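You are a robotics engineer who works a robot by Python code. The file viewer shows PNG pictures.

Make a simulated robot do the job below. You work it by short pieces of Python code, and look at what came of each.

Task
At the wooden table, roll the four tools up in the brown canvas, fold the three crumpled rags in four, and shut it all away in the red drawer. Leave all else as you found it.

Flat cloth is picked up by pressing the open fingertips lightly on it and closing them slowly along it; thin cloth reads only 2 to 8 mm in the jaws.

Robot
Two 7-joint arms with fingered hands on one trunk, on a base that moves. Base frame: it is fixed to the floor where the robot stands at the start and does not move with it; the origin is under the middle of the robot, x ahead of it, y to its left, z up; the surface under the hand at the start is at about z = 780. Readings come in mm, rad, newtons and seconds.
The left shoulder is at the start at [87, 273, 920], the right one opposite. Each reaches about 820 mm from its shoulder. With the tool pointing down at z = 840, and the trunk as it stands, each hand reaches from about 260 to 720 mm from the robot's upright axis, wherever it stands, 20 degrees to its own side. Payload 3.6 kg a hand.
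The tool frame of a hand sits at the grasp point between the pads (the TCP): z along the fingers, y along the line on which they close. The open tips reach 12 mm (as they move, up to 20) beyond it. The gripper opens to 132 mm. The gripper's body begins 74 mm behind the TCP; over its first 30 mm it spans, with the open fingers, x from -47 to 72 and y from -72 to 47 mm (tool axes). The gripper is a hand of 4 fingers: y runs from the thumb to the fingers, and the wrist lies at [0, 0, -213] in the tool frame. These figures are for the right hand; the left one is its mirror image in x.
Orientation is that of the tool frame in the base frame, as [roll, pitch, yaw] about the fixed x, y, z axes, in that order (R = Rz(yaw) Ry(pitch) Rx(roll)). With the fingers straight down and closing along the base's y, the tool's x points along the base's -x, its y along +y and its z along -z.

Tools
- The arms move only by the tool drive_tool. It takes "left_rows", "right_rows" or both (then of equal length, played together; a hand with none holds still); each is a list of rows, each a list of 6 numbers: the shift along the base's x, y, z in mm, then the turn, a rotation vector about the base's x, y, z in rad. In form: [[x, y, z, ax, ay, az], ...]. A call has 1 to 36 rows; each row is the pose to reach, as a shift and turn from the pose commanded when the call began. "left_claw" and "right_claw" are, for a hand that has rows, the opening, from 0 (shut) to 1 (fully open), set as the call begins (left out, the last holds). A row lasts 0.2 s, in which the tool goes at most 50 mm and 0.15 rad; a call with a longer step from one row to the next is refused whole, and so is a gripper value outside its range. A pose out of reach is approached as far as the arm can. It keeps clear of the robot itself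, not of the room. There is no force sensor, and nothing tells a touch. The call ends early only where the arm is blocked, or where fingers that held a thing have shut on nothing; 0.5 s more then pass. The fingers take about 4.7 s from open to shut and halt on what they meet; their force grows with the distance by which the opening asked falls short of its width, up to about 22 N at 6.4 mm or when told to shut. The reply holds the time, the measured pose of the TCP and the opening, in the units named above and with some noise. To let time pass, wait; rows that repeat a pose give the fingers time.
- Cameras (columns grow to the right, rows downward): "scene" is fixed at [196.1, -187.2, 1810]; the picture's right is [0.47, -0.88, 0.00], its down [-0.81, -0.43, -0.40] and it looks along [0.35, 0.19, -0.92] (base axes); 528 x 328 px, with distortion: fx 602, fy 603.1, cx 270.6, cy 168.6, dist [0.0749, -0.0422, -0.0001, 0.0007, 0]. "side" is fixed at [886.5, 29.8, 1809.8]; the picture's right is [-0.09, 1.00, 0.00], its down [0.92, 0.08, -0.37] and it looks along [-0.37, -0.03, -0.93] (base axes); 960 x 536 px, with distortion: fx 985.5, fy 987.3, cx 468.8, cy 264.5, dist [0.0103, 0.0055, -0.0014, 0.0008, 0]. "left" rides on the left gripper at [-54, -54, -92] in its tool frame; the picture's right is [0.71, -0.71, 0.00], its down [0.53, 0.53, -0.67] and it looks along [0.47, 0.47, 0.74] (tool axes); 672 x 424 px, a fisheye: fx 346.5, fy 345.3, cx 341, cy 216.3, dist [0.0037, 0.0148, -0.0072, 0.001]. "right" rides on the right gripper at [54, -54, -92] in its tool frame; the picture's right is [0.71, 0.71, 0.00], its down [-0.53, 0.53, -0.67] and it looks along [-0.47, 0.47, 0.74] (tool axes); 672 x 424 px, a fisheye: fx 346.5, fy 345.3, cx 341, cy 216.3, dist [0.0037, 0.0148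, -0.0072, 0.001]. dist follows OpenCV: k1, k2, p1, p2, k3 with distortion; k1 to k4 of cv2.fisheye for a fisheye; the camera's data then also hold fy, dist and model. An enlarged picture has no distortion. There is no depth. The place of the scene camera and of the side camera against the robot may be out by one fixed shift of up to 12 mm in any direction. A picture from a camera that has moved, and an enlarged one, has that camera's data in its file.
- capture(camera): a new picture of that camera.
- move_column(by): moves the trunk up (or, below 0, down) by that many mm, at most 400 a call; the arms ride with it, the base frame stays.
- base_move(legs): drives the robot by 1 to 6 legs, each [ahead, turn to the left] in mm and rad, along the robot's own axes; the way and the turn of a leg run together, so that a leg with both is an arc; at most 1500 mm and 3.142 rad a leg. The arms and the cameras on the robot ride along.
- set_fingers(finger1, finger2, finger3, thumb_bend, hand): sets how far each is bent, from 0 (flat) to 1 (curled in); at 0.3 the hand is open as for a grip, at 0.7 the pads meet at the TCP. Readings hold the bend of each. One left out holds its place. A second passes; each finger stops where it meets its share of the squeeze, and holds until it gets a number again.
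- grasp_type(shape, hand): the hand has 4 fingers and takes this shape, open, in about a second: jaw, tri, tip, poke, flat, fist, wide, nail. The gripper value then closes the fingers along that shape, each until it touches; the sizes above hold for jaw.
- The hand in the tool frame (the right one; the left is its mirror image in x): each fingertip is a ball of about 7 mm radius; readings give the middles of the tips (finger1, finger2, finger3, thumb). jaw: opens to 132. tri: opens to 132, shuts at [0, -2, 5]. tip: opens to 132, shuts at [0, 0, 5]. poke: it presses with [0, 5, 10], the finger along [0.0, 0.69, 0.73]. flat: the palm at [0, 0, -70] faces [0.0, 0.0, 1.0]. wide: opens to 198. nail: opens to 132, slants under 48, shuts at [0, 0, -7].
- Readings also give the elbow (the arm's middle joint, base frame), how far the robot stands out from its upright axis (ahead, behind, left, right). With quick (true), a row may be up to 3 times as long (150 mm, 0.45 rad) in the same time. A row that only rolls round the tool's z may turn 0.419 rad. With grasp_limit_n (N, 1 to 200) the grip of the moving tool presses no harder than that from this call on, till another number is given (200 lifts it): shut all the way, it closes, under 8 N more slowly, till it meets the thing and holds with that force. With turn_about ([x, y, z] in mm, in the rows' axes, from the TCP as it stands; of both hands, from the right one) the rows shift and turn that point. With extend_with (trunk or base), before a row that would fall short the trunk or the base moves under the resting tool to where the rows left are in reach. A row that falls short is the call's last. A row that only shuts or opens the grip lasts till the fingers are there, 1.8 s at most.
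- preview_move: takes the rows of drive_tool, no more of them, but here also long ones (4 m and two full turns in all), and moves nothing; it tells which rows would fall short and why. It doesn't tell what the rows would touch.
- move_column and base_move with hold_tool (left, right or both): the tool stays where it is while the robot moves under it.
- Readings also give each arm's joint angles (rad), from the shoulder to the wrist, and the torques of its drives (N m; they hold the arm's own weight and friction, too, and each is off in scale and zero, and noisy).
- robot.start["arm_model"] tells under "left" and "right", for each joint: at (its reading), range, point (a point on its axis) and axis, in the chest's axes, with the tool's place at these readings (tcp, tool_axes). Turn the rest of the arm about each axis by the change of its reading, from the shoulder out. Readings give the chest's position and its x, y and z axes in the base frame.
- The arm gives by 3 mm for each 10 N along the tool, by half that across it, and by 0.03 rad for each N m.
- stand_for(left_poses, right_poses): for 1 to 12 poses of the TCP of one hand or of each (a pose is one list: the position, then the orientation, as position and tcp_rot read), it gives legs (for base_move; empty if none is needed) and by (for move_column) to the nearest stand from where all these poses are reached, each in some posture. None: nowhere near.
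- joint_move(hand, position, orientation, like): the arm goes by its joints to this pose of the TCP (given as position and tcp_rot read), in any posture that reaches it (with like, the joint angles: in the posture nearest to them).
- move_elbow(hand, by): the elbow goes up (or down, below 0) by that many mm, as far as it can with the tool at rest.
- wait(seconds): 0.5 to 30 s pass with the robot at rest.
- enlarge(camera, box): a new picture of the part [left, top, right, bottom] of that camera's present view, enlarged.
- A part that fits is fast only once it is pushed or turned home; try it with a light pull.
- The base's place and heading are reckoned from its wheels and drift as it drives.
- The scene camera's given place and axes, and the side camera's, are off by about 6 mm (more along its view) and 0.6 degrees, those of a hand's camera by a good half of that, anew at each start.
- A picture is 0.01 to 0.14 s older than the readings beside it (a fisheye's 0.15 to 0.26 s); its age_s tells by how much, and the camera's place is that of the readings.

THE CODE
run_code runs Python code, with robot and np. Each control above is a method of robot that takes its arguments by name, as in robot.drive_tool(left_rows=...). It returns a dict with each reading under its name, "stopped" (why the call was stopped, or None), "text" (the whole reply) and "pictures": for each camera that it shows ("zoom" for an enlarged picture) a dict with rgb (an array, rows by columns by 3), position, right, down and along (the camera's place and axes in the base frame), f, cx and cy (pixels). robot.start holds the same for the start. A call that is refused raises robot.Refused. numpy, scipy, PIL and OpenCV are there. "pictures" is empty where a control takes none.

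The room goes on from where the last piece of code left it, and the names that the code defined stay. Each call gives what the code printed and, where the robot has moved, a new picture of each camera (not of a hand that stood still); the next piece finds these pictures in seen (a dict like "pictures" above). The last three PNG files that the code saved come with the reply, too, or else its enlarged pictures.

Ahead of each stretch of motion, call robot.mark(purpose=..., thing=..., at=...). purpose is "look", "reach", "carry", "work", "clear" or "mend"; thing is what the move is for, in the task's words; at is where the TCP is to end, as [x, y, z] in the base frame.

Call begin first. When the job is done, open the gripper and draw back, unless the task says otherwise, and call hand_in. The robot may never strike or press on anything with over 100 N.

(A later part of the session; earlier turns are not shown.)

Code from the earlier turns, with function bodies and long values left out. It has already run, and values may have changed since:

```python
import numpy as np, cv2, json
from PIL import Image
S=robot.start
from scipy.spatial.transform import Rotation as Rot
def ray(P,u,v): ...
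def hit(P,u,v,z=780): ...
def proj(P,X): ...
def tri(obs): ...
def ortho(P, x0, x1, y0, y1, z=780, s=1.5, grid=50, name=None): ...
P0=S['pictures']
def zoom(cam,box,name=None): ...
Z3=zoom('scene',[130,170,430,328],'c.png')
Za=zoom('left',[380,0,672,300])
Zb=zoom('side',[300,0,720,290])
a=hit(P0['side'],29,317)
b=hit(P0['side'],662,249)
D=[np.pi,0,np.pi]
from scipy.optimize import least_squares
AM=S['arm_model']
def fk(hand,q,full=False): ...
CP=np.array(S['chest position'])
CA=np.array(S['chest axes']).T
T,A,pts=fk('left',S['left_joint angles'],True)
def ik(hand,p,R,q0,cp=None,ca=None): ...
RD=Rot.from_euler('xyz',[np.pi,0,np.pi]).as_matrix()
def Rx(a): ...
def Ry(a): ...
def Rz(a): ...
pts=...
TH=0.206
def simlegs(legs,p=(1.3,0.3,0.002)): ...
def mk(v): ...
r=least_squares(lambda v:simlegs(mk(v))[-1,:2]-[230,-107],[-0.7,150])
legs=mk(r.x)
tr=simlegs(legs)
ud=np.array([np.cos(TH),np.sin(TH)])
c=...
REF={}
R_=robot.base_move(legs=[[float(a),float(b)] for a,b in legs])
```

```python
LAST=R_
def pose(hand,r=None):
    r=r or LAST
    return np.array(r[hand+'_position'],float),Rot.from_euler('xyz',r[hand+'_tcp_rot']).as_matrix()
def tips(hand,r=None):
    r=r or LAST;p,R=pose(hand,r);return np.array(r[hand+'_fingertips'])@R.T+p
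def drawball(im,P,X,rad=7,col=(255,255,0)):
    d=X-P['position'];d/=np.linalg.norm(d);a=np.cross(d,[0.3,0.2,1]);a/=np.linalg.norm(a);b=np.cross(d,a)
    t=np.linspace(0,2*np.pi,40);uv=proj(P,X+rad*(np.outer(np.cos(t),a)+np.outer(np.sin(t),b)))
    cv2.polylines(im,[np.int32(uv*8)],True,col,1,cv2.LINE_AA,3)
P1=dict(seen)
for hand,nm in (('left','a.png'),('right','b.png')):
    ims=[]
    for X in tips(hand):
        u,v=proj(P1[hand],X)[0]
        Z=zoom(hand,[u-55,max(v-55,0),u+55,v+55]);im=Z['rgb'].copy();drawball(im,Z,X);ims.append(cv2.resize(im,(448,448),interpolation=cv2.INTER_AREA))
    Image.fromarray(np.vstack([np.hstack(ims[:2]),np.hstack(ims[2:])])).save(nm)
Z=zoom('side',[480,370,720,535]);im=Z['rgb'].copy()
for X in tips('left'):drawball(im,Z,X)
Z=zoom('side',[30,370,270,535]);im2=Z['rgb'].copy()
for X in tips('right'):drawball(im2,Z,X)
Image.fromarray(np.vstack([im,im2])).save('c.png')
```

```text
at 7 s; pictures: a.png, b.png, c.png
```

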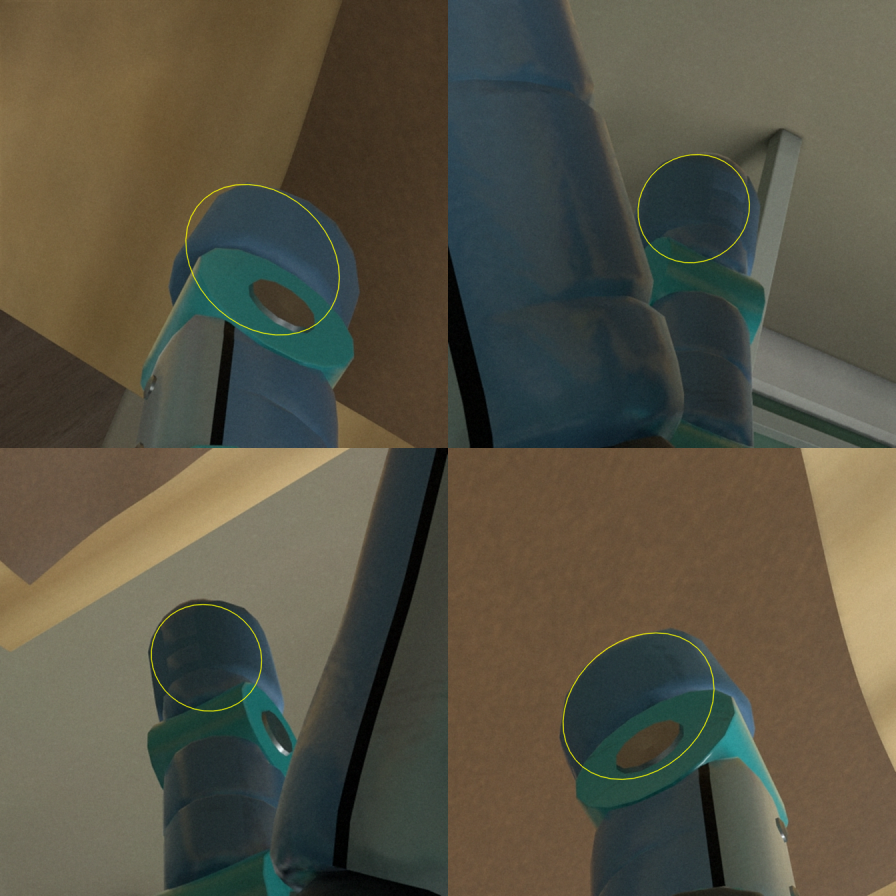

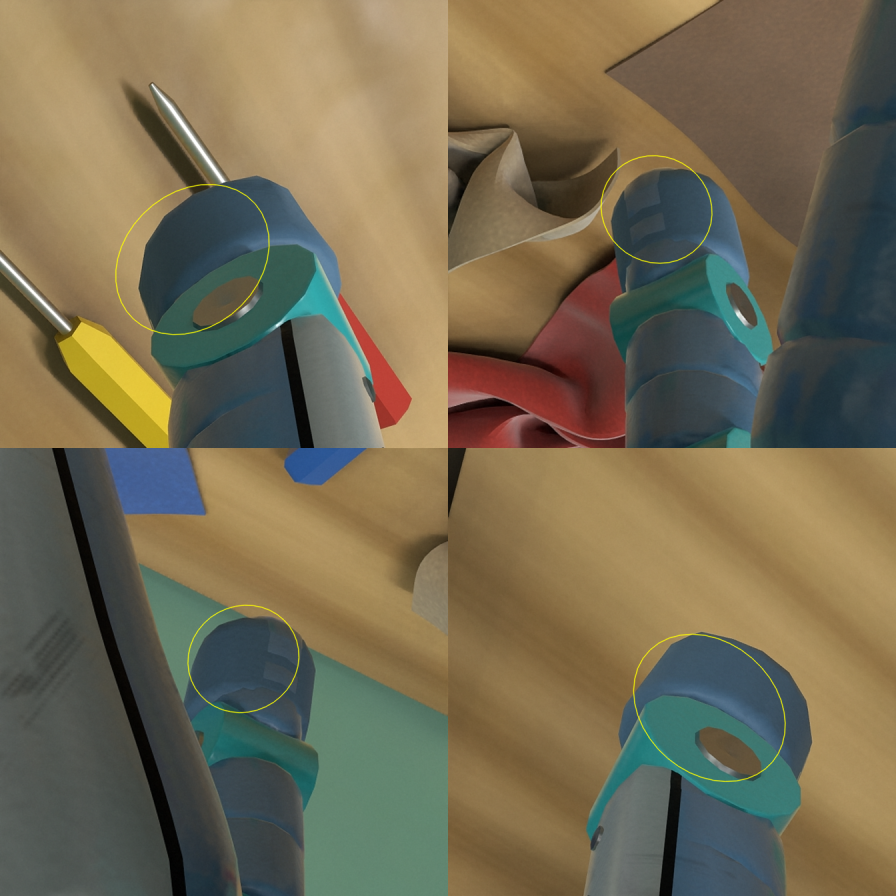

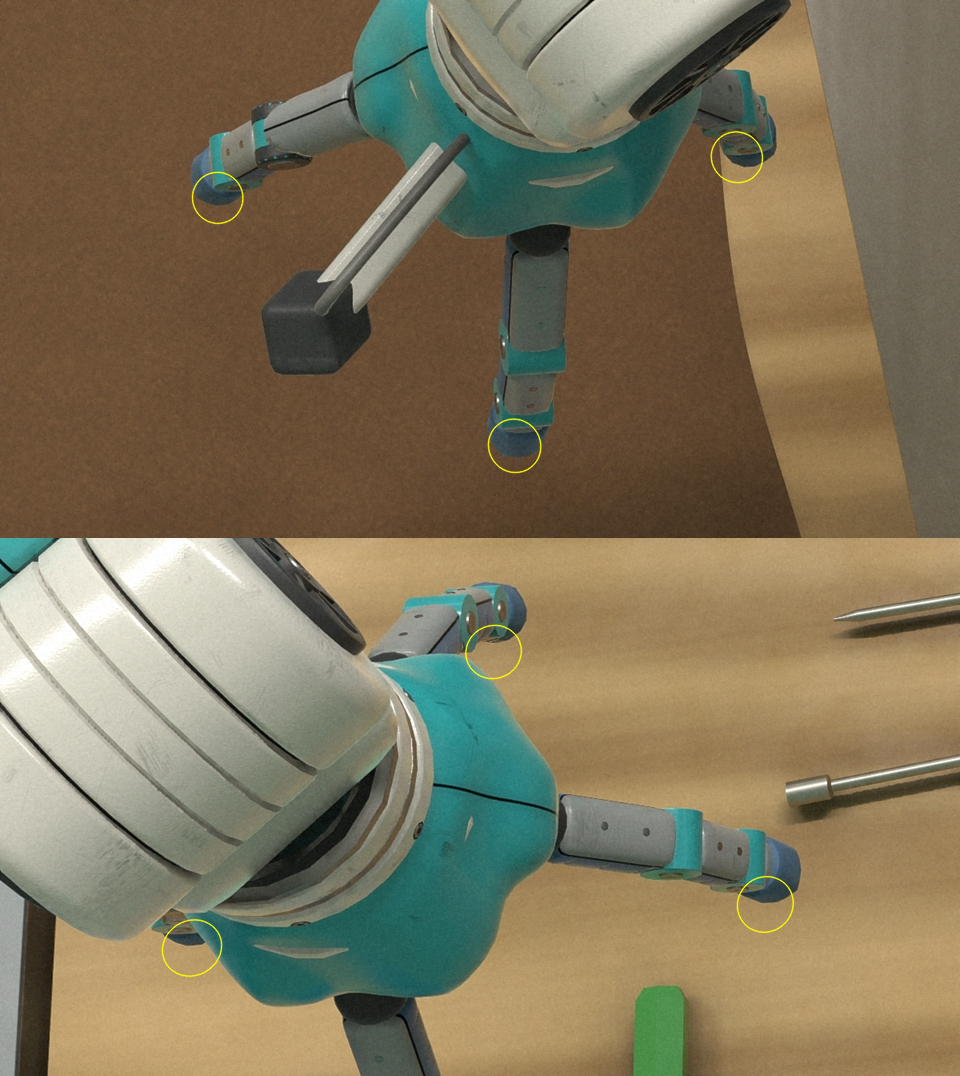

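```python
O=np.array([493.4,-72.7,0.]);RT=Rz(np.degrees(TH))
def toT(p):return (np.array(p,float)-O)@RT
def toB(p):return np.array(p,float)@RT.T+O
CORR={}   # per fixed camera: (rotation, shift) in the table frame
def camT(P,cam=None):
    Q=dict(P);Q['position']=toT(P['position'])
    for k in('right','down','along'):Q[k]=RT.T@np.array(P[k])
    if cam in CORR:
        Rc,tc=CORR[cam];Q['position']=Q['position']+tc
        for k in('right','down','along'):Q[k]=Rc@Q[k]
    Q['cam']=cam
    return Q
def cap(cam,name=None):
    r=robot.capture(camera=cam);p=r['pictures'][cam]
    if name:Image.fromarray(p['rgb']).save(name)
    return camT(p,cam)
def zm(cam,box,name=None):return camT(zoom(cam,box,name),cam)
def poseT(hand,r=None):
    p,R=pose(hand,r);return toT(p),RT.T@R
def tipsT(hand,r=None):return toT(tips(hand,r))
def zat(cam,X,half,name=None,P=None):
    P=P or cap(cam);u,v=proj(P,X)[0];H,W=P['rgb'].shape[:2]
    hv=half if cam in('left','right') else half*H/W
    u=np.clip(u,half,W-half);v=np.clip(v,hv,H-hv)
    return zm(cam,[u-half,v-hv,u+half,v+hv],name)
C={c:cap(c) for c in('scene','side','left','right')}
ims=[ortho(C[c],0,560,-430,320,z=787.5,s=1.3) for c in('scene','side','right')]
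for im,n in zip(ims,'abc'):Image.fromarray(im).save(n+'.png')
print(poseT('left'),poseT('right'),toT([234.3,-126.3,0]))
```

```text
(array([221.63, 160.56, 930.1 ]), array([[-1.  ,  0.04,  0.  ],
       [ 0.04,  1.  , -0.01],
       [-0.  , -0.01, -1.  ]])) (array([ 242.02, -229.25,  979.7 ]), array([[-1.  ,  0.04, -0.  ],
       [ 0.04,  1.  , -0.  ],
       [ 0.  , -0.  , -1.  ]])) [-264.59    0.53    0.  ]
at 7 s; pictures: a.png, b.png, c.png
```

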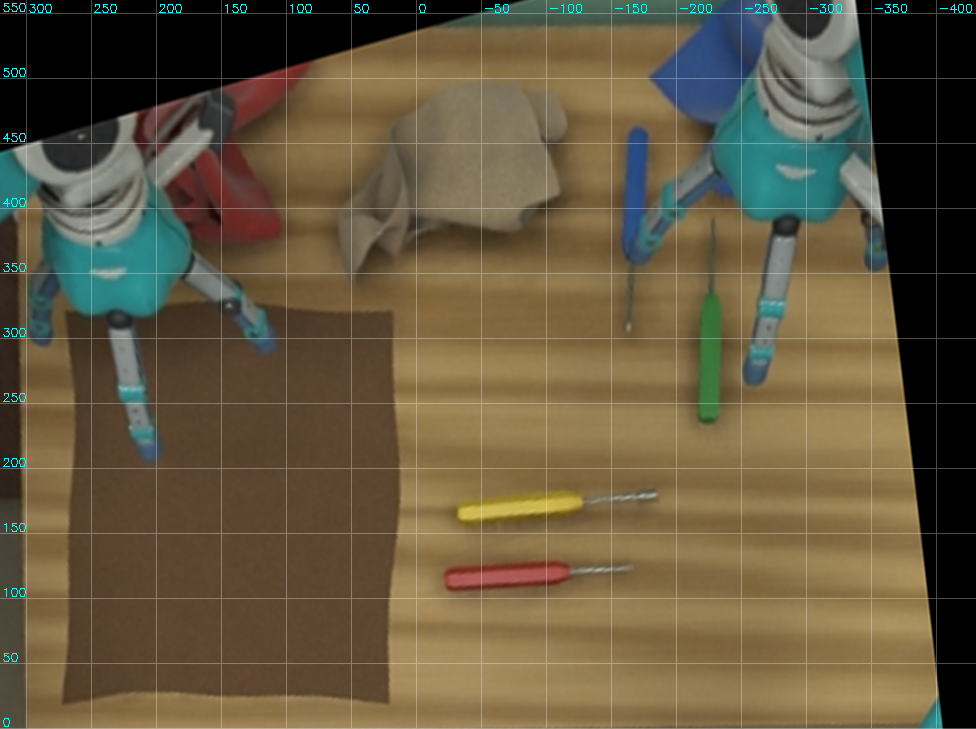

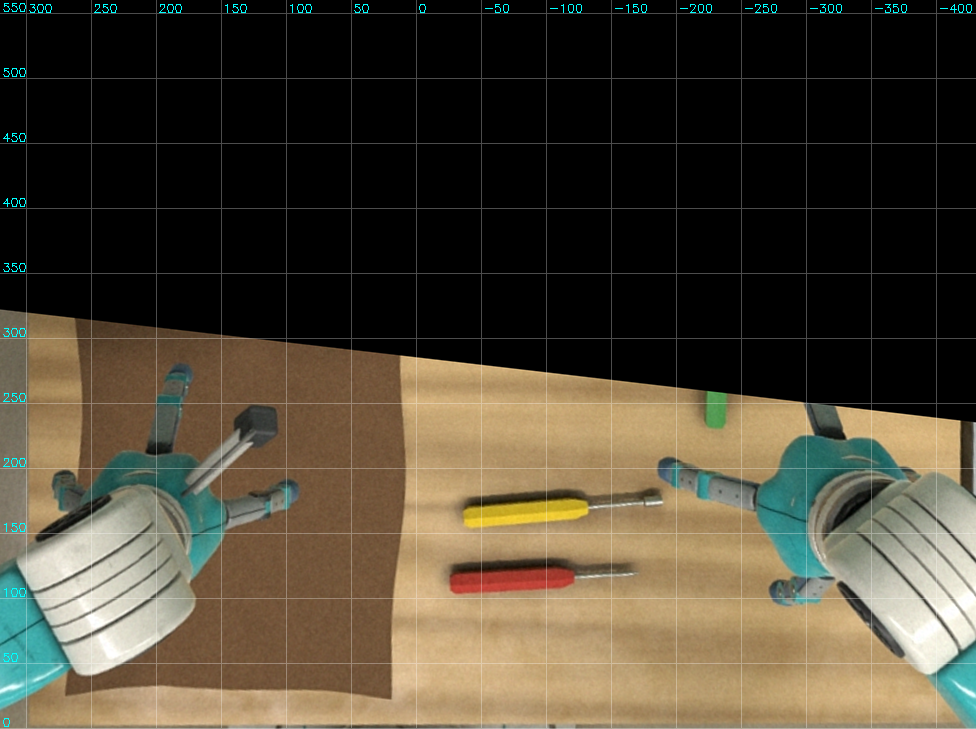

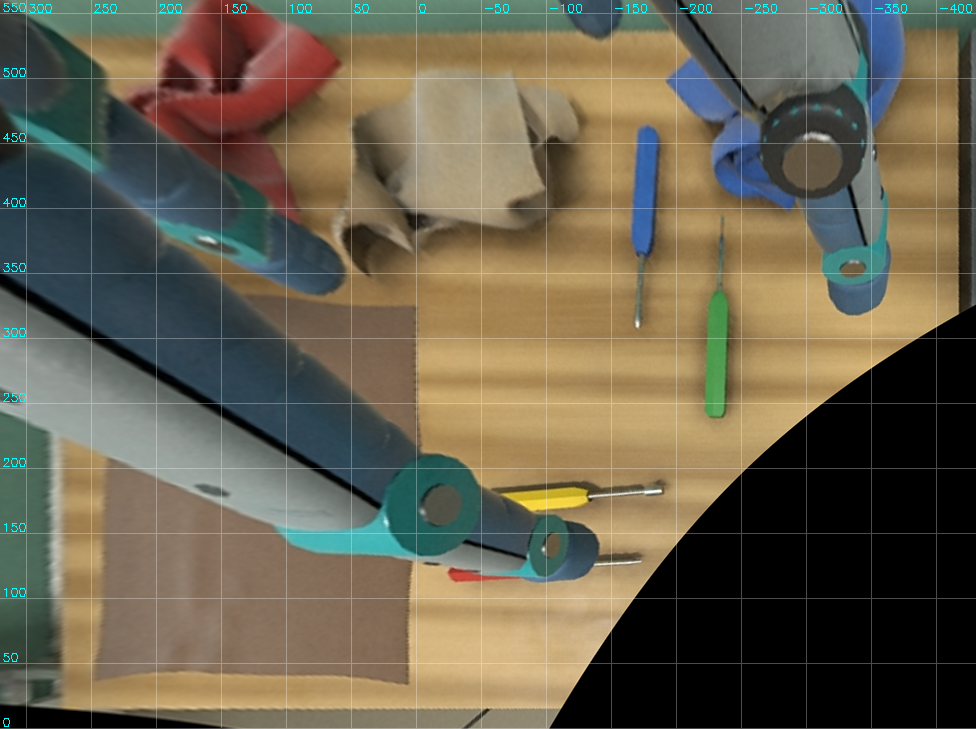

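```python
def crop(cam,X,hw=25,s=4.5,P=None,grid=10):
    P=P or cap(cam);X=np.array(X,float)
    cs=proj(P,[X+[a,b,0] for a in(-hw,hw) for b in(-hw,hw)]);H,W=P['rgb'].shape[:2]
    c=proj(P,X)[0]
    if not(0<c[0]<W and 0<c[1]<H):return np.zeros((int(2*hw*s),int(2*hw*s),3),np.uint8),None
    lo=np.clip(cs.min(0)-3,0,[W,H]);hi=np.clip(cs.max(0)+3,0,[W,H])
    m=(lo+hi)/2;h=np.maximum((hi-lo)/2,18);lo=np.clip(m-h,0,[W,H]);hi=np.clip(m+h,0,[W,H])
    Z=zm(cam,[lo[0],lo[1],np.ceil(hi[0]),np.ceil(hi[1])])
    sc=np.linalg.norm(np.diff(proj(Z,[X,X+[1,1,0]]),axis=0))/1.41
    Z2=dict(Z)
    if sc>1.5*s:Z2['rgb']=cv2.GaussianBlur(Z['rgb'],(0,0),0.4*sc/s)
    return ortho(Z2,X[0]-hw,X[0]+hw,X[1]-hw,X[1]+hw,z=X[2],s=s,grid=grid),Z
F={'NR':[20,20,780],'NL':[20,270,780],'FR':[320,10,780],'TNL':[0,300,780],'redtip':[120,-170,787.5],'greenend':[240,-230,787.5],'bluetip':[310,-170,787.5]}
rows=[]
for k,X in F.items():
    rows.append(np.hstack([crop(c,X,P=C[c])[0][:225,:225] for c in('scene','side','left','right')]))
Image.fromarray(np.vstack(rows[:4])).save('a.png');Image.fromarray(np.vstack(rows[4:])).save('b.png')
```

```text
at 7 s; pictures: a.png, b.png
```

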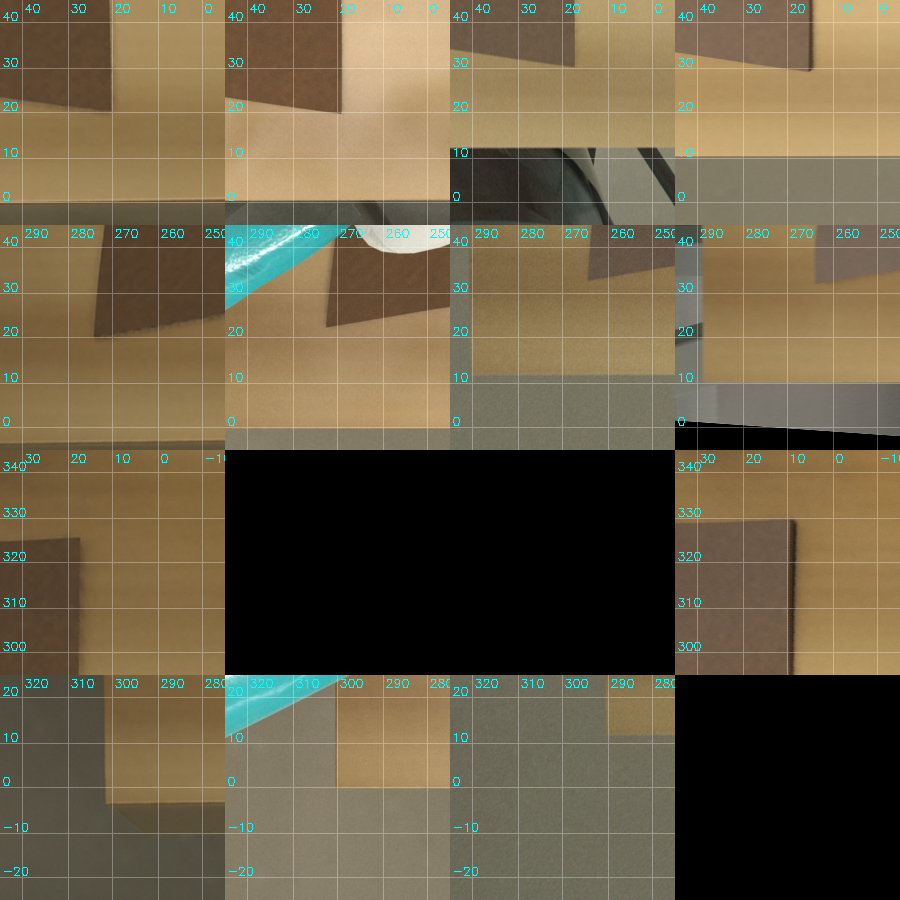

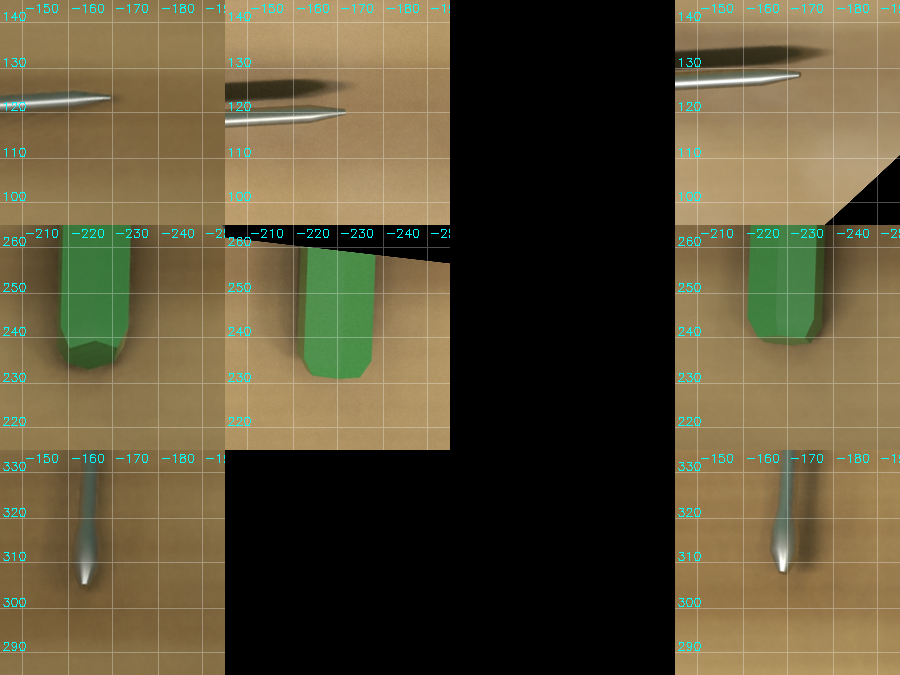

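```python
TRUE={'NR':[30,16,780],'NL':[32,265,780],'FR':[329.5,9,780],'redtip':[128.5,-173,787.5],'greenend':[240,-229,787.5],'bluetip':[308,-169,787.5]}
OBS={'scene':{'NR':(20,20),'NL':(20,274),'FR':(325.5,17.5),'redtip':(123.3,-169.5),'greenend':(236,-226),'bluetip':(305,-163.5)},
     'side':{'NR':(19.7,19.3),'NL':(22.3,272.5),'redtip':(120,-171.5),'greenend':(233,-230)}}
CAL={}
for cam in OBS:
    P=C[cam];CAL[cam]=[(np.array(TRUE[k]),proj(P,[*o,TRUE[k][2]])[0]) for k,o in OBS[cam].items()]
RAW={c:dict(C[c]) for c in('scene','side')}
def fitcam(cam):
    P=RAW[cam]
    def mkc(v):
        Q=dict(P);Rc=Rot.from_rotvec(v[:3]).as_matrix();Q['position']=P['position']+v[3:]
        for k in('right','down','along'):Q[k]=Rc@P[k]
        return Q
    sc=1100/P['f']
    def f(v):return np.r_[np.concatenate([(proj(mkc(v),X)[0]-uv)*sc/1.5 for X,uv in CAL[cam]]),v[:3]/0.012,v[3:]/12]
    r=least_squares(f,np.zeros(6));CORR[cam]=(Rot.from_rotvec(r.x[:3]).as_matrix(),r.x[3:]);print(cam,r.x[:3]*57.3,r.x[3:],f(r.x)[:-6]*1.5)
for cam in OBS:fitcam(cam)

from scipy.spatial.transform import Slerp
CMD={}
def sync(h=None):
    for k in([h] if h else['left','right']):CMD[k]=poseT(k)
sync()
def H(yaw=0,tu=0,tv=0):
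    # tool down, turned by yaw; tu>0: fingers point to +u, tv>0: fingers point to +v (degrees)
    t=np.hypot(tu,tv)
    Rt=Rot.from_rotvec(np.radians([tv,-tu,0])).as_matrix() if t else np.eye(3)
    return Rt@Rz(yaw)@RD
def dense(hand,wps,v,w,rnd,start=None):
    p0,R0=start or CMD[hand];Ps=[np.array(p0)];Rs=[R0];ts=[0.]
    for wp in wps:
        p=np.array(wp[0],float);R=wp[1] if len(wp)>1 and wp[1] is not None else Rs[-1];vv=wp[2] if len(wp)>2 else v
        d=max(np.linalg.norm(p-Ps[-1])/vv,Rot.from_matrix(R@Rs[-1].T).magnitude()/w,1e-3)
        if len(wp)>3:d=max(d,wp[3])
        Ps.append(p);Rs.append(R);ts.append(ts[-1]+d)
    return np.array(Ps),Rs,np.array(ts)
def plan(paths,v=40,w=0.135,rnd=1.0,nmin=1,lock=False,starts=None):
    D={h:dense(h,wps,v,w,rnd,(starts or {}).get(h)) for h,wps in paths.items()}
    if lock:
        dt=np.max([np.diff(d[2]) for d in D.values()],0);D={h:(d[0],d[1],np.r_[0,np.cumsum(dt)]) for h,d in D.items()}
    n=max(nmin,max(int(np.ceil(d[2][-1]-1e-6)) for d in D.values()));out={}
    for h,(Ps,Rs,ts) in D.items():
        t=np.linspace(0,ts[-1],n+1);sl=Slerp(ts,Rot.from_matrix(Rs))
        P=np.stack([np.interp(t,ts,Ps[:,i]) for i in range(3)],1)
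        if rnd and n>2:
            P2=P.copy();P2[1:-1]=P[1:-1]+0.12*rnd*(P[:-2]+P[2:]-2*P[1:-1]);P=P2
        out[h]=list(zip(P[1:],sl(np.clip(t[1:],0,ts[-1])).as_matrix()))
    return out
def rows_of(h,seq):
    p0,R0=CMD[h]
    return [[*map(float,RT@(p-p0)),*map(float,RT@Rot.from_matrix(R@R0.T).as_rotvec())] for p,R in seq]
def report(r,hands=('left','right')):
    for h in hands:
        p,R=poseT(h,r);pc,Rc=CMD[h]
        print(h,'t=%.1f'%r['time_s'],'pos',p.round(1),'err',(p-pc).round(1),'rot err',np.degrees(Rot.from_matrix(R@Rc.T).as_rotvec()).round(1),'gap',r[h+'_finger_gap'],r[h+'_shape'],'q',r[h+'_joint angles'])
    ex=[k for k in r if 'short' in k or 'block' in k]
    if r['stopped'] or ex:print('STOPPED',r['stopped'],[(k,r[k]) for k in ex])
def run(seqs,claw=None,quiet=False,**kw):
    global LAST
    n=len(next(iter(seqs.values())));i=0
    while i<n:
        m=n-i if n-i<=36 else min(36,(n-i+1)//2);a={}
        for h,s in seqs.items():
            a[h+'_rows']=rows_of(h,s[i:i+m])
            if claw and h in claw and i==0 and claw[h] is not None:a[h+'_claw']=float(np.clip(claw[h]/132,0,1))
        LAST=robot.drive_tool(**a,**kw)
        for h,s in seqs.items():CMD[h]=s[i+m-1]
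        if LAST['stopped']:
            print(LAST['text']);report(LAST,seqs.keys())
            for h in seqs:sync(h)
            raise RuntimeError('stopped: '+str(LAST['stopped']))
        i+=m
    if not quiet:report(LAST,seqs.keys())
    return LAST
def go(L=None,R=None,lc=None,rc=None,v=40,w=0.135,nmin=1,lock=False,rnd=1.0,quiet=False,**kw):
    paths={h:p for h,p in(('left',L),('right',R)) if p}
    return run(plan(paths,v,w,rnd,nmin,lock),{'left':lc,'right':rc},quiet,**kw)
def prev(L=None,R=None,v=120,w=0.3,lock=False):
    paths={h:p for h,p in(('left',L),('right',R)) if p};s=plan(paths,v,w,0,1,lock)
    r=robot.preview_move(**{h+'_rows':rows_of(h,q) for h,q in s.items()})
    print(len(next(iter(s.values()))),'rows:','\n'.join(l for l in r['text'].split('\n') if 'fingertips' not in l))
def grip(lc=None,rc=None,n=1,**kw):
    s={h:[CMD[h]]*n for h,c in(('left',lc),('right',rc)) if c is not None}
    return run(s,{'left':lc,'right':rc},**kw)
def mark(purpose,thing,p):robot.mark(purpose=purpose,thing=thing,at=[float(round(x,1)) for x in toB(p)])
def shape(h,s):
    global LAST
    LAST=robot.grasp_type(shape=s,hand=h);print(h,s,LAST[h+'_bend'],LAST[h+'_fingertips'])
def toolfit(cam,X,col,hw=90,z=787.5,s=3):
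    im,Z=crop(cam,[X[0],X[1],z],hw=hw,s=s,grid=0)
    hsv=cv2.cvtColor(im,cv2.COLOR_RGB2HSV).astype(int);h,sa,va=hsv[...,0],hsv[...,1],hsv[...,2]
    m={'red':((h<7)|(h>170))&(sa>110),'yellow':(h>21)&(h<35)&(sa>170),'green':(h>45)&(h<75)&(sa>80),'blue':(h>105)&(h<120)&(sa>140)}[col].astype(np.uint8)
    m=cv2.morphologyEx(m,cv2.MORPH_CLOSE,np.ones((7,7),np.uint8))
    n,lab,st,ce=cv2.connectedComponentsWithStats(m)
    k=min([i for i in range(1,n) if st[i,4]>300*s],key=lambda i:np.linalg.norm(ce[i]-hw*s))
    r,c=np.nonzero(lab==k);pts=np.stack([X[0]+hw-r/s,X[1]+hw-c/s],1);m0=pts.mean(0)
    d=np.linalg.svd(pts-m0,full_matrices=False)[2];a=(pts-m0)@d[0];b=(pts-m0)@d[1]
    ang=np.degrees(np.arctan2(d[0][1],d[0][0]))%180
    cen=m0+d[0]*(a.max()+a.min())/2
    print(cam,col,'centre',cen.round(1),'ang %.1f len %.1f wid %.1f'%(ang,np.ptp(a),np.ptp(b)))
    return cen,ang,im
for col,X in(('red',(120,-75)),('yellow',(172,-85)),('green',(290,-230)),('blue',(415,-175))):
    for cam in('scene','side','right'):
        try:toolfit(cam,X,col,hw=65)
        except Exception as e:print(cam,col,'-')
```

```text
scene [-0.04 -0.03 -0.62] [ 12.71   0.52 -15.04] [-0.6  -0.98  0.47 -0.01  0.23  0.76  0.24  0.55 -0.5  -0.56  0.24  0.23]
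side [-0.1  -0.23  0.11] [  0.34  -1.03 -13.24] [ 0.22  0.31 -0.27  0.11 -0.89 -0.07  0.89 -0.25]
scene red centre [124.  -75.2] ang 93.2 len 94.6 wid 17.4
side red centre [122.6 -75.3] ang 93.2 len 94.4 wid 15.4
right red centre [116.4 -51.7] ang 86.1 len 56.5 wid 10.2
scene yellow centre [175.9 -85.5] ang 94.8 len 95.7 wid 18.8
side yellow centre [175.  -85.6] ang 94.9 len 94.8 wid 17.7
right yellow centre [177.1 -99.8] ang 91.2 len 74.0 wid 17.4
scene green centre [ 287.7 -230.7] ang 177.9 len 100.2 wid 15.3
side green -
right green centre [ 288.4 -230.1] ang 178.1 len 96.6 wid 15.2
scene blue centre [ 413.4 -175. ] ang 174.8 len 98.9 wid 15.7
side blue -
right blue centre [ 414.4 -174. ] ang 176.7 len 99.3 wid 15.1
at 7 s; pictures: 076_zoom.png, 078_zoom.png, 081_zoom.png
```

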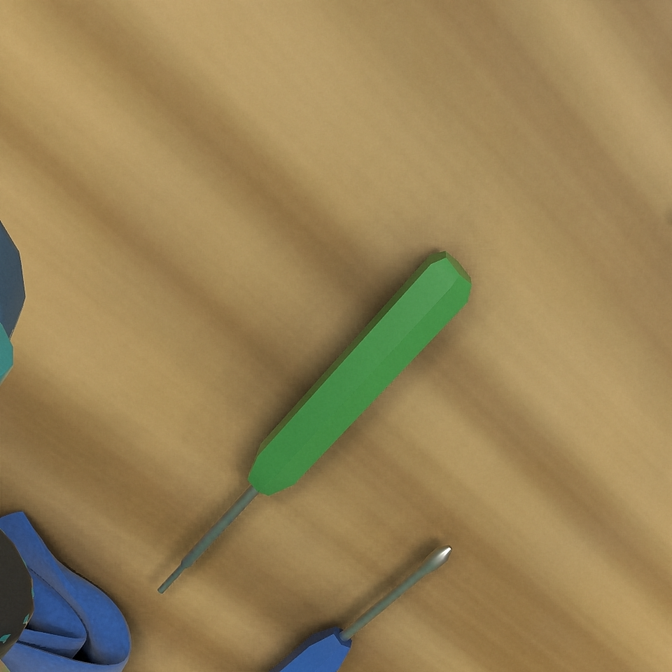

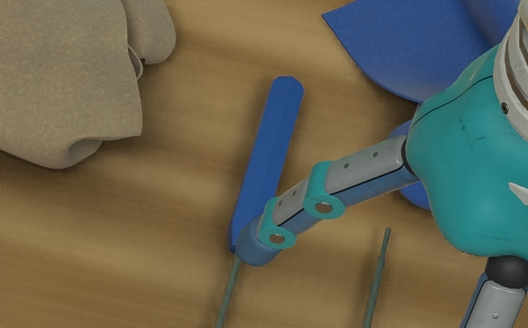

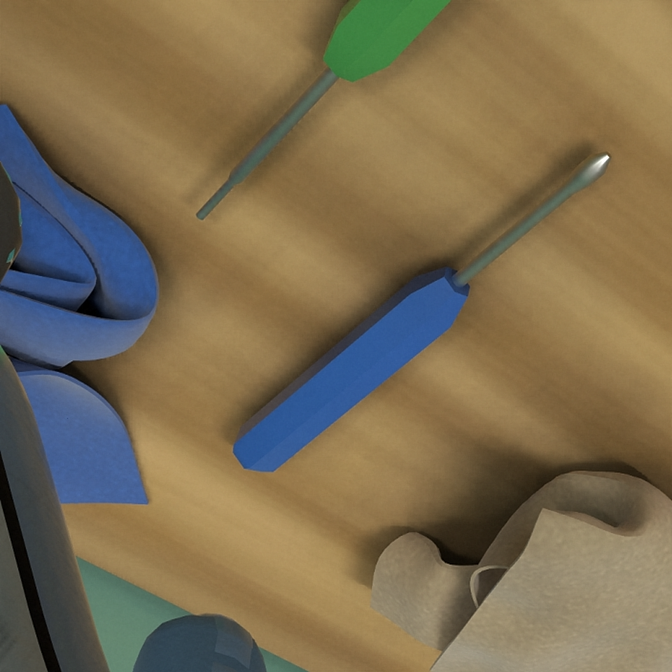

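```python
PL0=zat('left',[30,16,780],50,P=C['left']);PL0b=zat('left',[32,265,780],50,P=C['left'])
g=np.array([123.5,-85,850.])
mark('reach','the red tool',[123.5,-85,793])
go(L=[([140,-55,885],H(-38)),(g,H(-41.8))],lc=60,v=30,nmin=12)
print(LAST['left_fingertips'],LAST['left_bend'])
c,a,im=toolfit('left',(123,-75),'red',hw=65)
ims=[crop('left',[123,-100,787.5],hw=90,s=4)[0]]
Image.fromarray(np.hstack(ims)).save('a.png')
Image.fromarray(np.hstack([crop('left',X,hw=30,s=5)[0] for X in([30,16,780],[330,9,780],[32,265,780])])).save('b.png')
```

```text
left t=10.5 pos [122.9 -84.9 851.7] err [-0.6  0.1  1.7] rot err [-0.1 -0.1  0.2] gap 60.0 jaw q [2.309, 0.407, -1.421, 1.484, -1.047, 1.504, -0.721]
[[-36.3, 0.3, 5.4], [0.6, 36.1, 5.0], [35.4, -0.1, 4.5], [-0.9, -35.6, 5.1]] [0.52, 0.52, 0.52, 0.52]
left red centre [116.7 -72.9] ang 93.3 len 97.3 wid 15.2
at 11 s; pictures: scene, left, side, a.png, b.png
```

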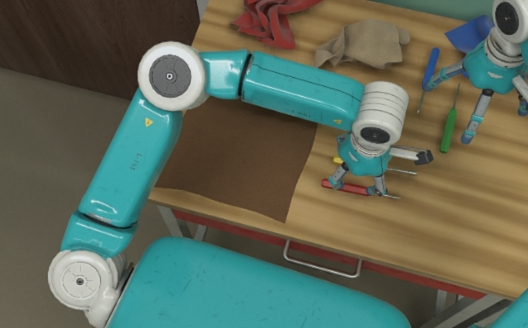

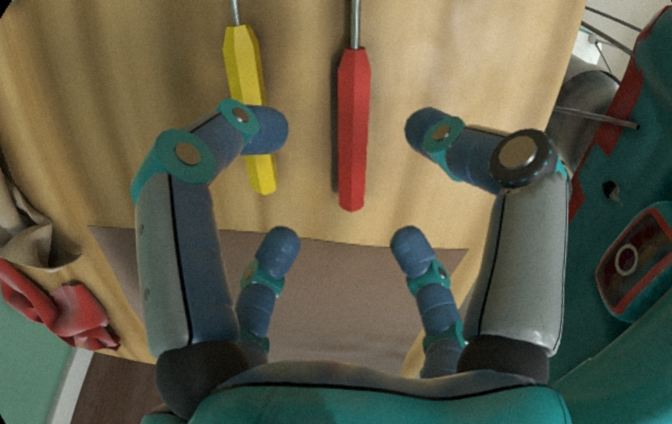

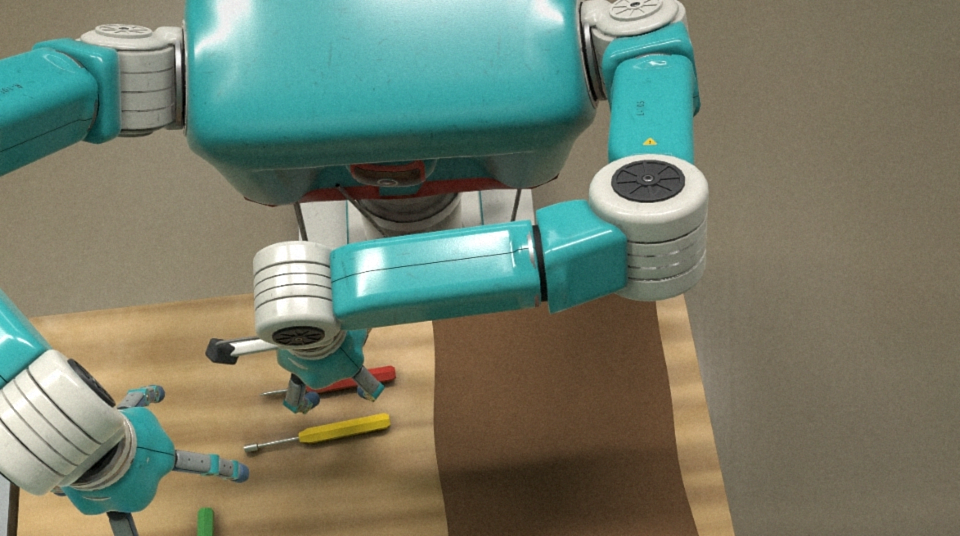

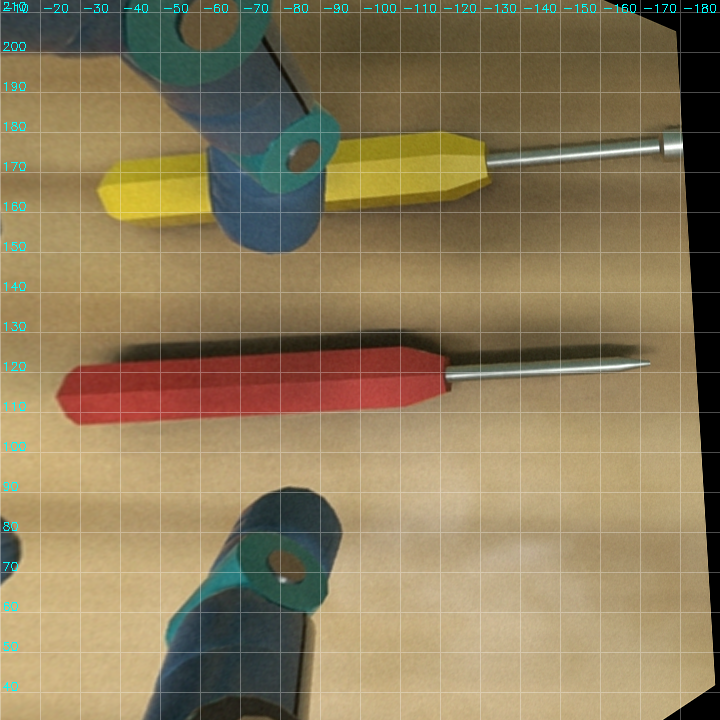

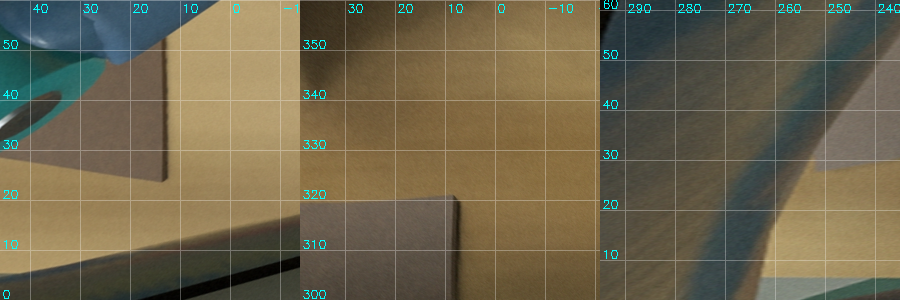

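```python
go(L=[([119,-83,810],None,22),([119,-83,790],None,8)],lc=48)
print(LAST['left_fingertips'],LAST['left_joint torques'])
Pa=cap('left','a.png')
grip(lc=0,grasp_limit_n=12)
print(LAST['left_fingertips'],LAST['left_joint torques'])
```

```text
left t=11.9 pos [117.4 -82.4 791.8] err [-1.6  0.6  1.8] rot err [-0.1 -0.1  0.2] gap 48.2 jaw q [2.229, 0.391, -1.477, 1.588, -1.136, 1.393, -0.653]
[[-29.6, 0.1, 5.3], [0.2, 29.2, 5.5], [29.7, -0.2, 4.9], [0.0, -31.2, 4.9]] [12.0, 6.01, 5.58, -2.57, -0.05, -0.15, 0.0]
left t=13.9 pos [117.6 -82.7 791.6] err [-1.4  0.3  1.6] rot err [-0.2  0.   0.2] gap 24.0 jaw q [2.229, 0.391, -1.477, 1.588, -1.134, 1.393, -0.653]
[[-18.2, -0.6, 5.3], [-0.1, 18.5, 3.6], [17.1, 0.1, 4.2], [0.3, -17.7, 5.0]] [12.05, 6.02, 5.57, -2.5, -0.01, -0.11, 0.02]
at 14 s; pictures: scene, left, side, a.png
```

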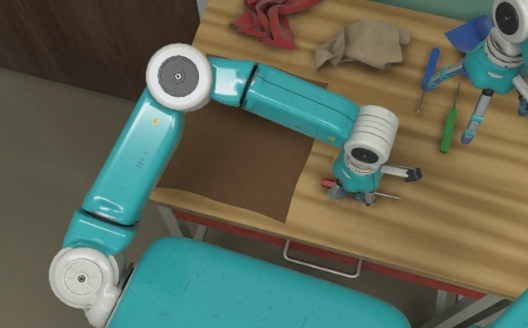

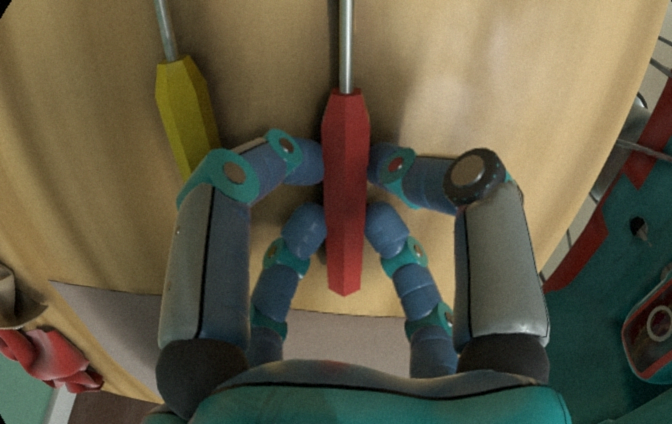

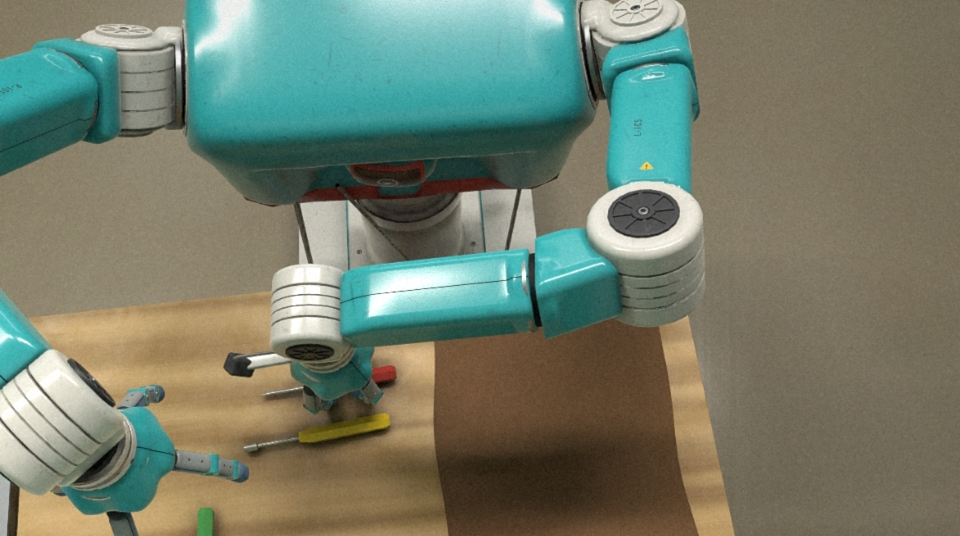

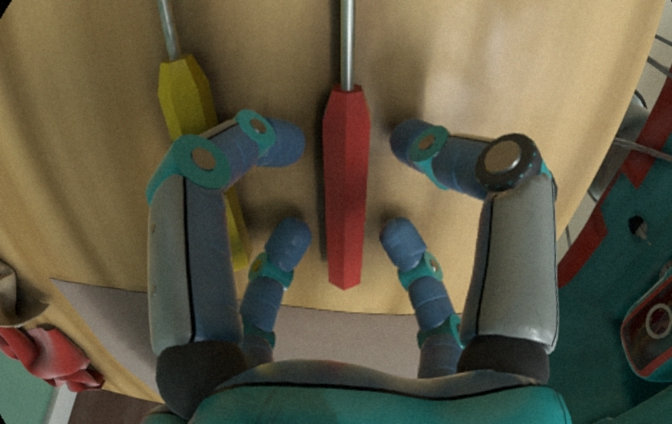

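```python
Pn=cap('left');print(Pn['position'])
Image.fromarray(np.hstack([crop('left',X,hw=30,s=6,P=Pn)[0] for X in([320,9,780],[170,-130,787.5],[120,-120,787.5])])).save('a.png')
zm('left',[250,100,450,300],'b.png');
```

```text
[ 123.1  -157.92  883.9 ]
at 14 s; pictures: a.png, b.png
```

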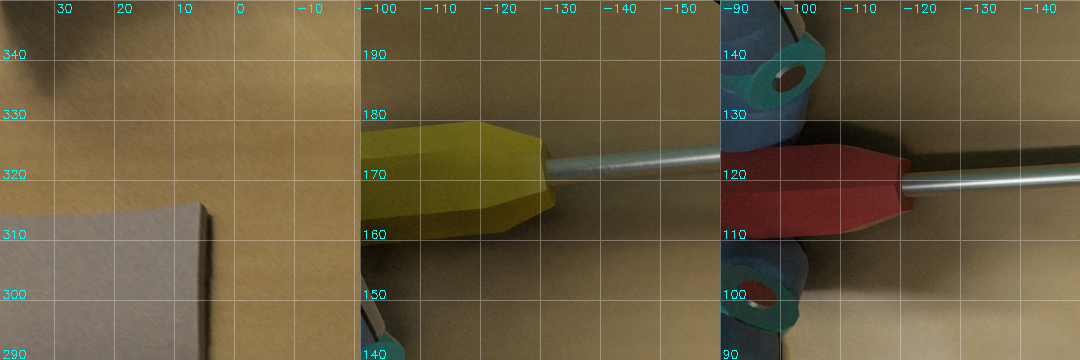

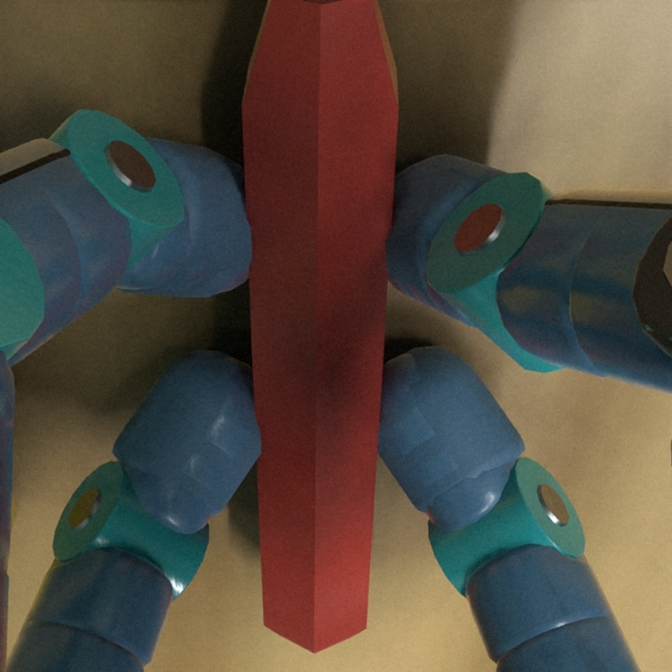

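```python
mark('carry','the red tool onto the brown canvas',[225,150,793])
go(L=[([119,-82,815],None,12),([150,-20,850],H(-43)),([215,125,840],H(-45)),([225,150,812],None,22),([225,150,800],None,10)],v=35)
print(LAST['left_fingertips'])
Image.fromarray(crop('left',[225,140,785],hw=90,s=4)[0]).save('a.png')
```

```text
left t=16.8 pos [224.3 150.2 801.7] err [-0.7  0.2  1.7] rot err [-0.1 -0.1  0.2] gap 23.2 jaw q [2.039, 1.033, -1.496, 1.796, -1.213, 1.494, -1.154]
[[-16.9, 0.2, 5.1], [-0.1, 16.4, 4.1], [16.7, -0.1, 5.0], [0.3, -17.7, 5.0]]
at 17 s; pictures: scene, left, side, a.png
```

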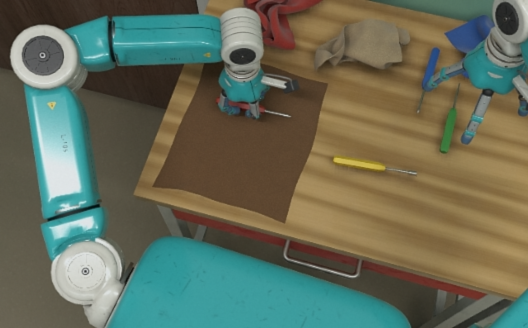

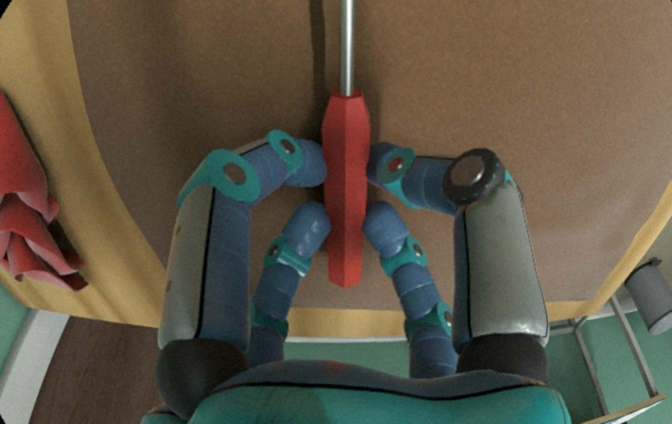

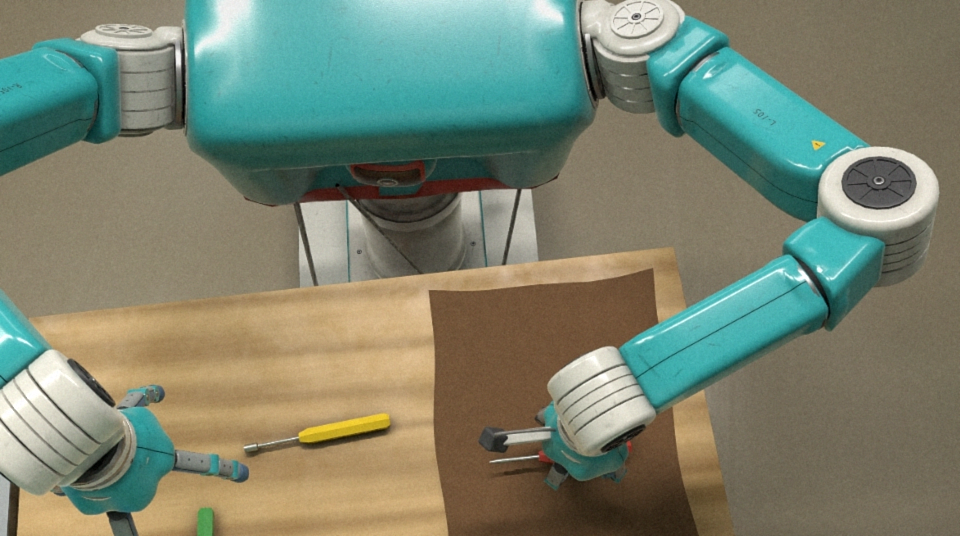

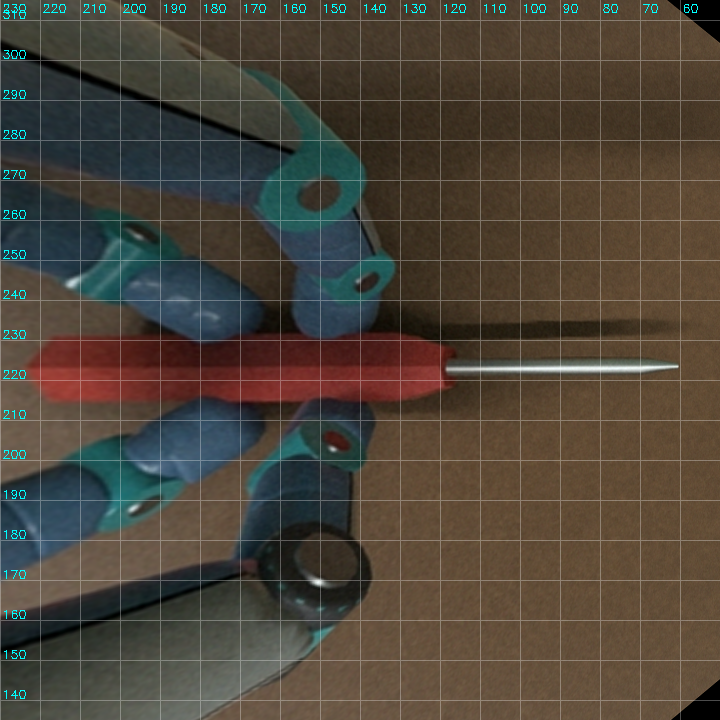

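```python
go(L=[([225,150,793],None,5)])
grip(lc=38)
Pa=cap('left','a.png')
mark('reach','the yellow tool',[170,-93,790])
go(L=[([225,148,825],None,16),([200,50,850],H(-43)),([171,-85,835],H(-40.2)),([171,-93,815],None,15)],lc=48,v=35)
c,a,im=toolfit('left',(170,-83),'yellow',hw=60,z=784.5)
Image.fromarray(crop('left',[170,-95,784.5],hw=70,s=5)[0]).save('b.png')
zat('side',[225,140,785],100,'c.png');
```

```text
left t=17.7 pos [223.3 150.6 794.9] err [-1.7  0.6  1.9] rot err [-0.  -0.1  0.2] gap 23.2 jaw q [2.026, 1.033, -1.499, 1.806, -1.225, 1.484, -1.147]
left t=18.8 pos [223.7 150.2 794.5] err [-1.3  0.2  1.5] rot err [-0.1 -0.1  0.2] gap 38.4 jaw q [2.026, 1.031, -1.499, 1.805, -1.225, 1.482, -1.147]
left t=21.5 pos [169.7 -92.6 817.1] err [-1.3  0.4  2.1] rot err [ 0.1 -0.2 -0.1] gap 48.2 jaw q [2.238, 0.344, -1.477, 1.328, -1.108, 1.489, -0.82]
left yellow centre [168.8 -81.6] ang 95.1 len 100.9 wid 16.2
at 21 s; pictures: scene, left, side, a.png, b.png, c.png
```

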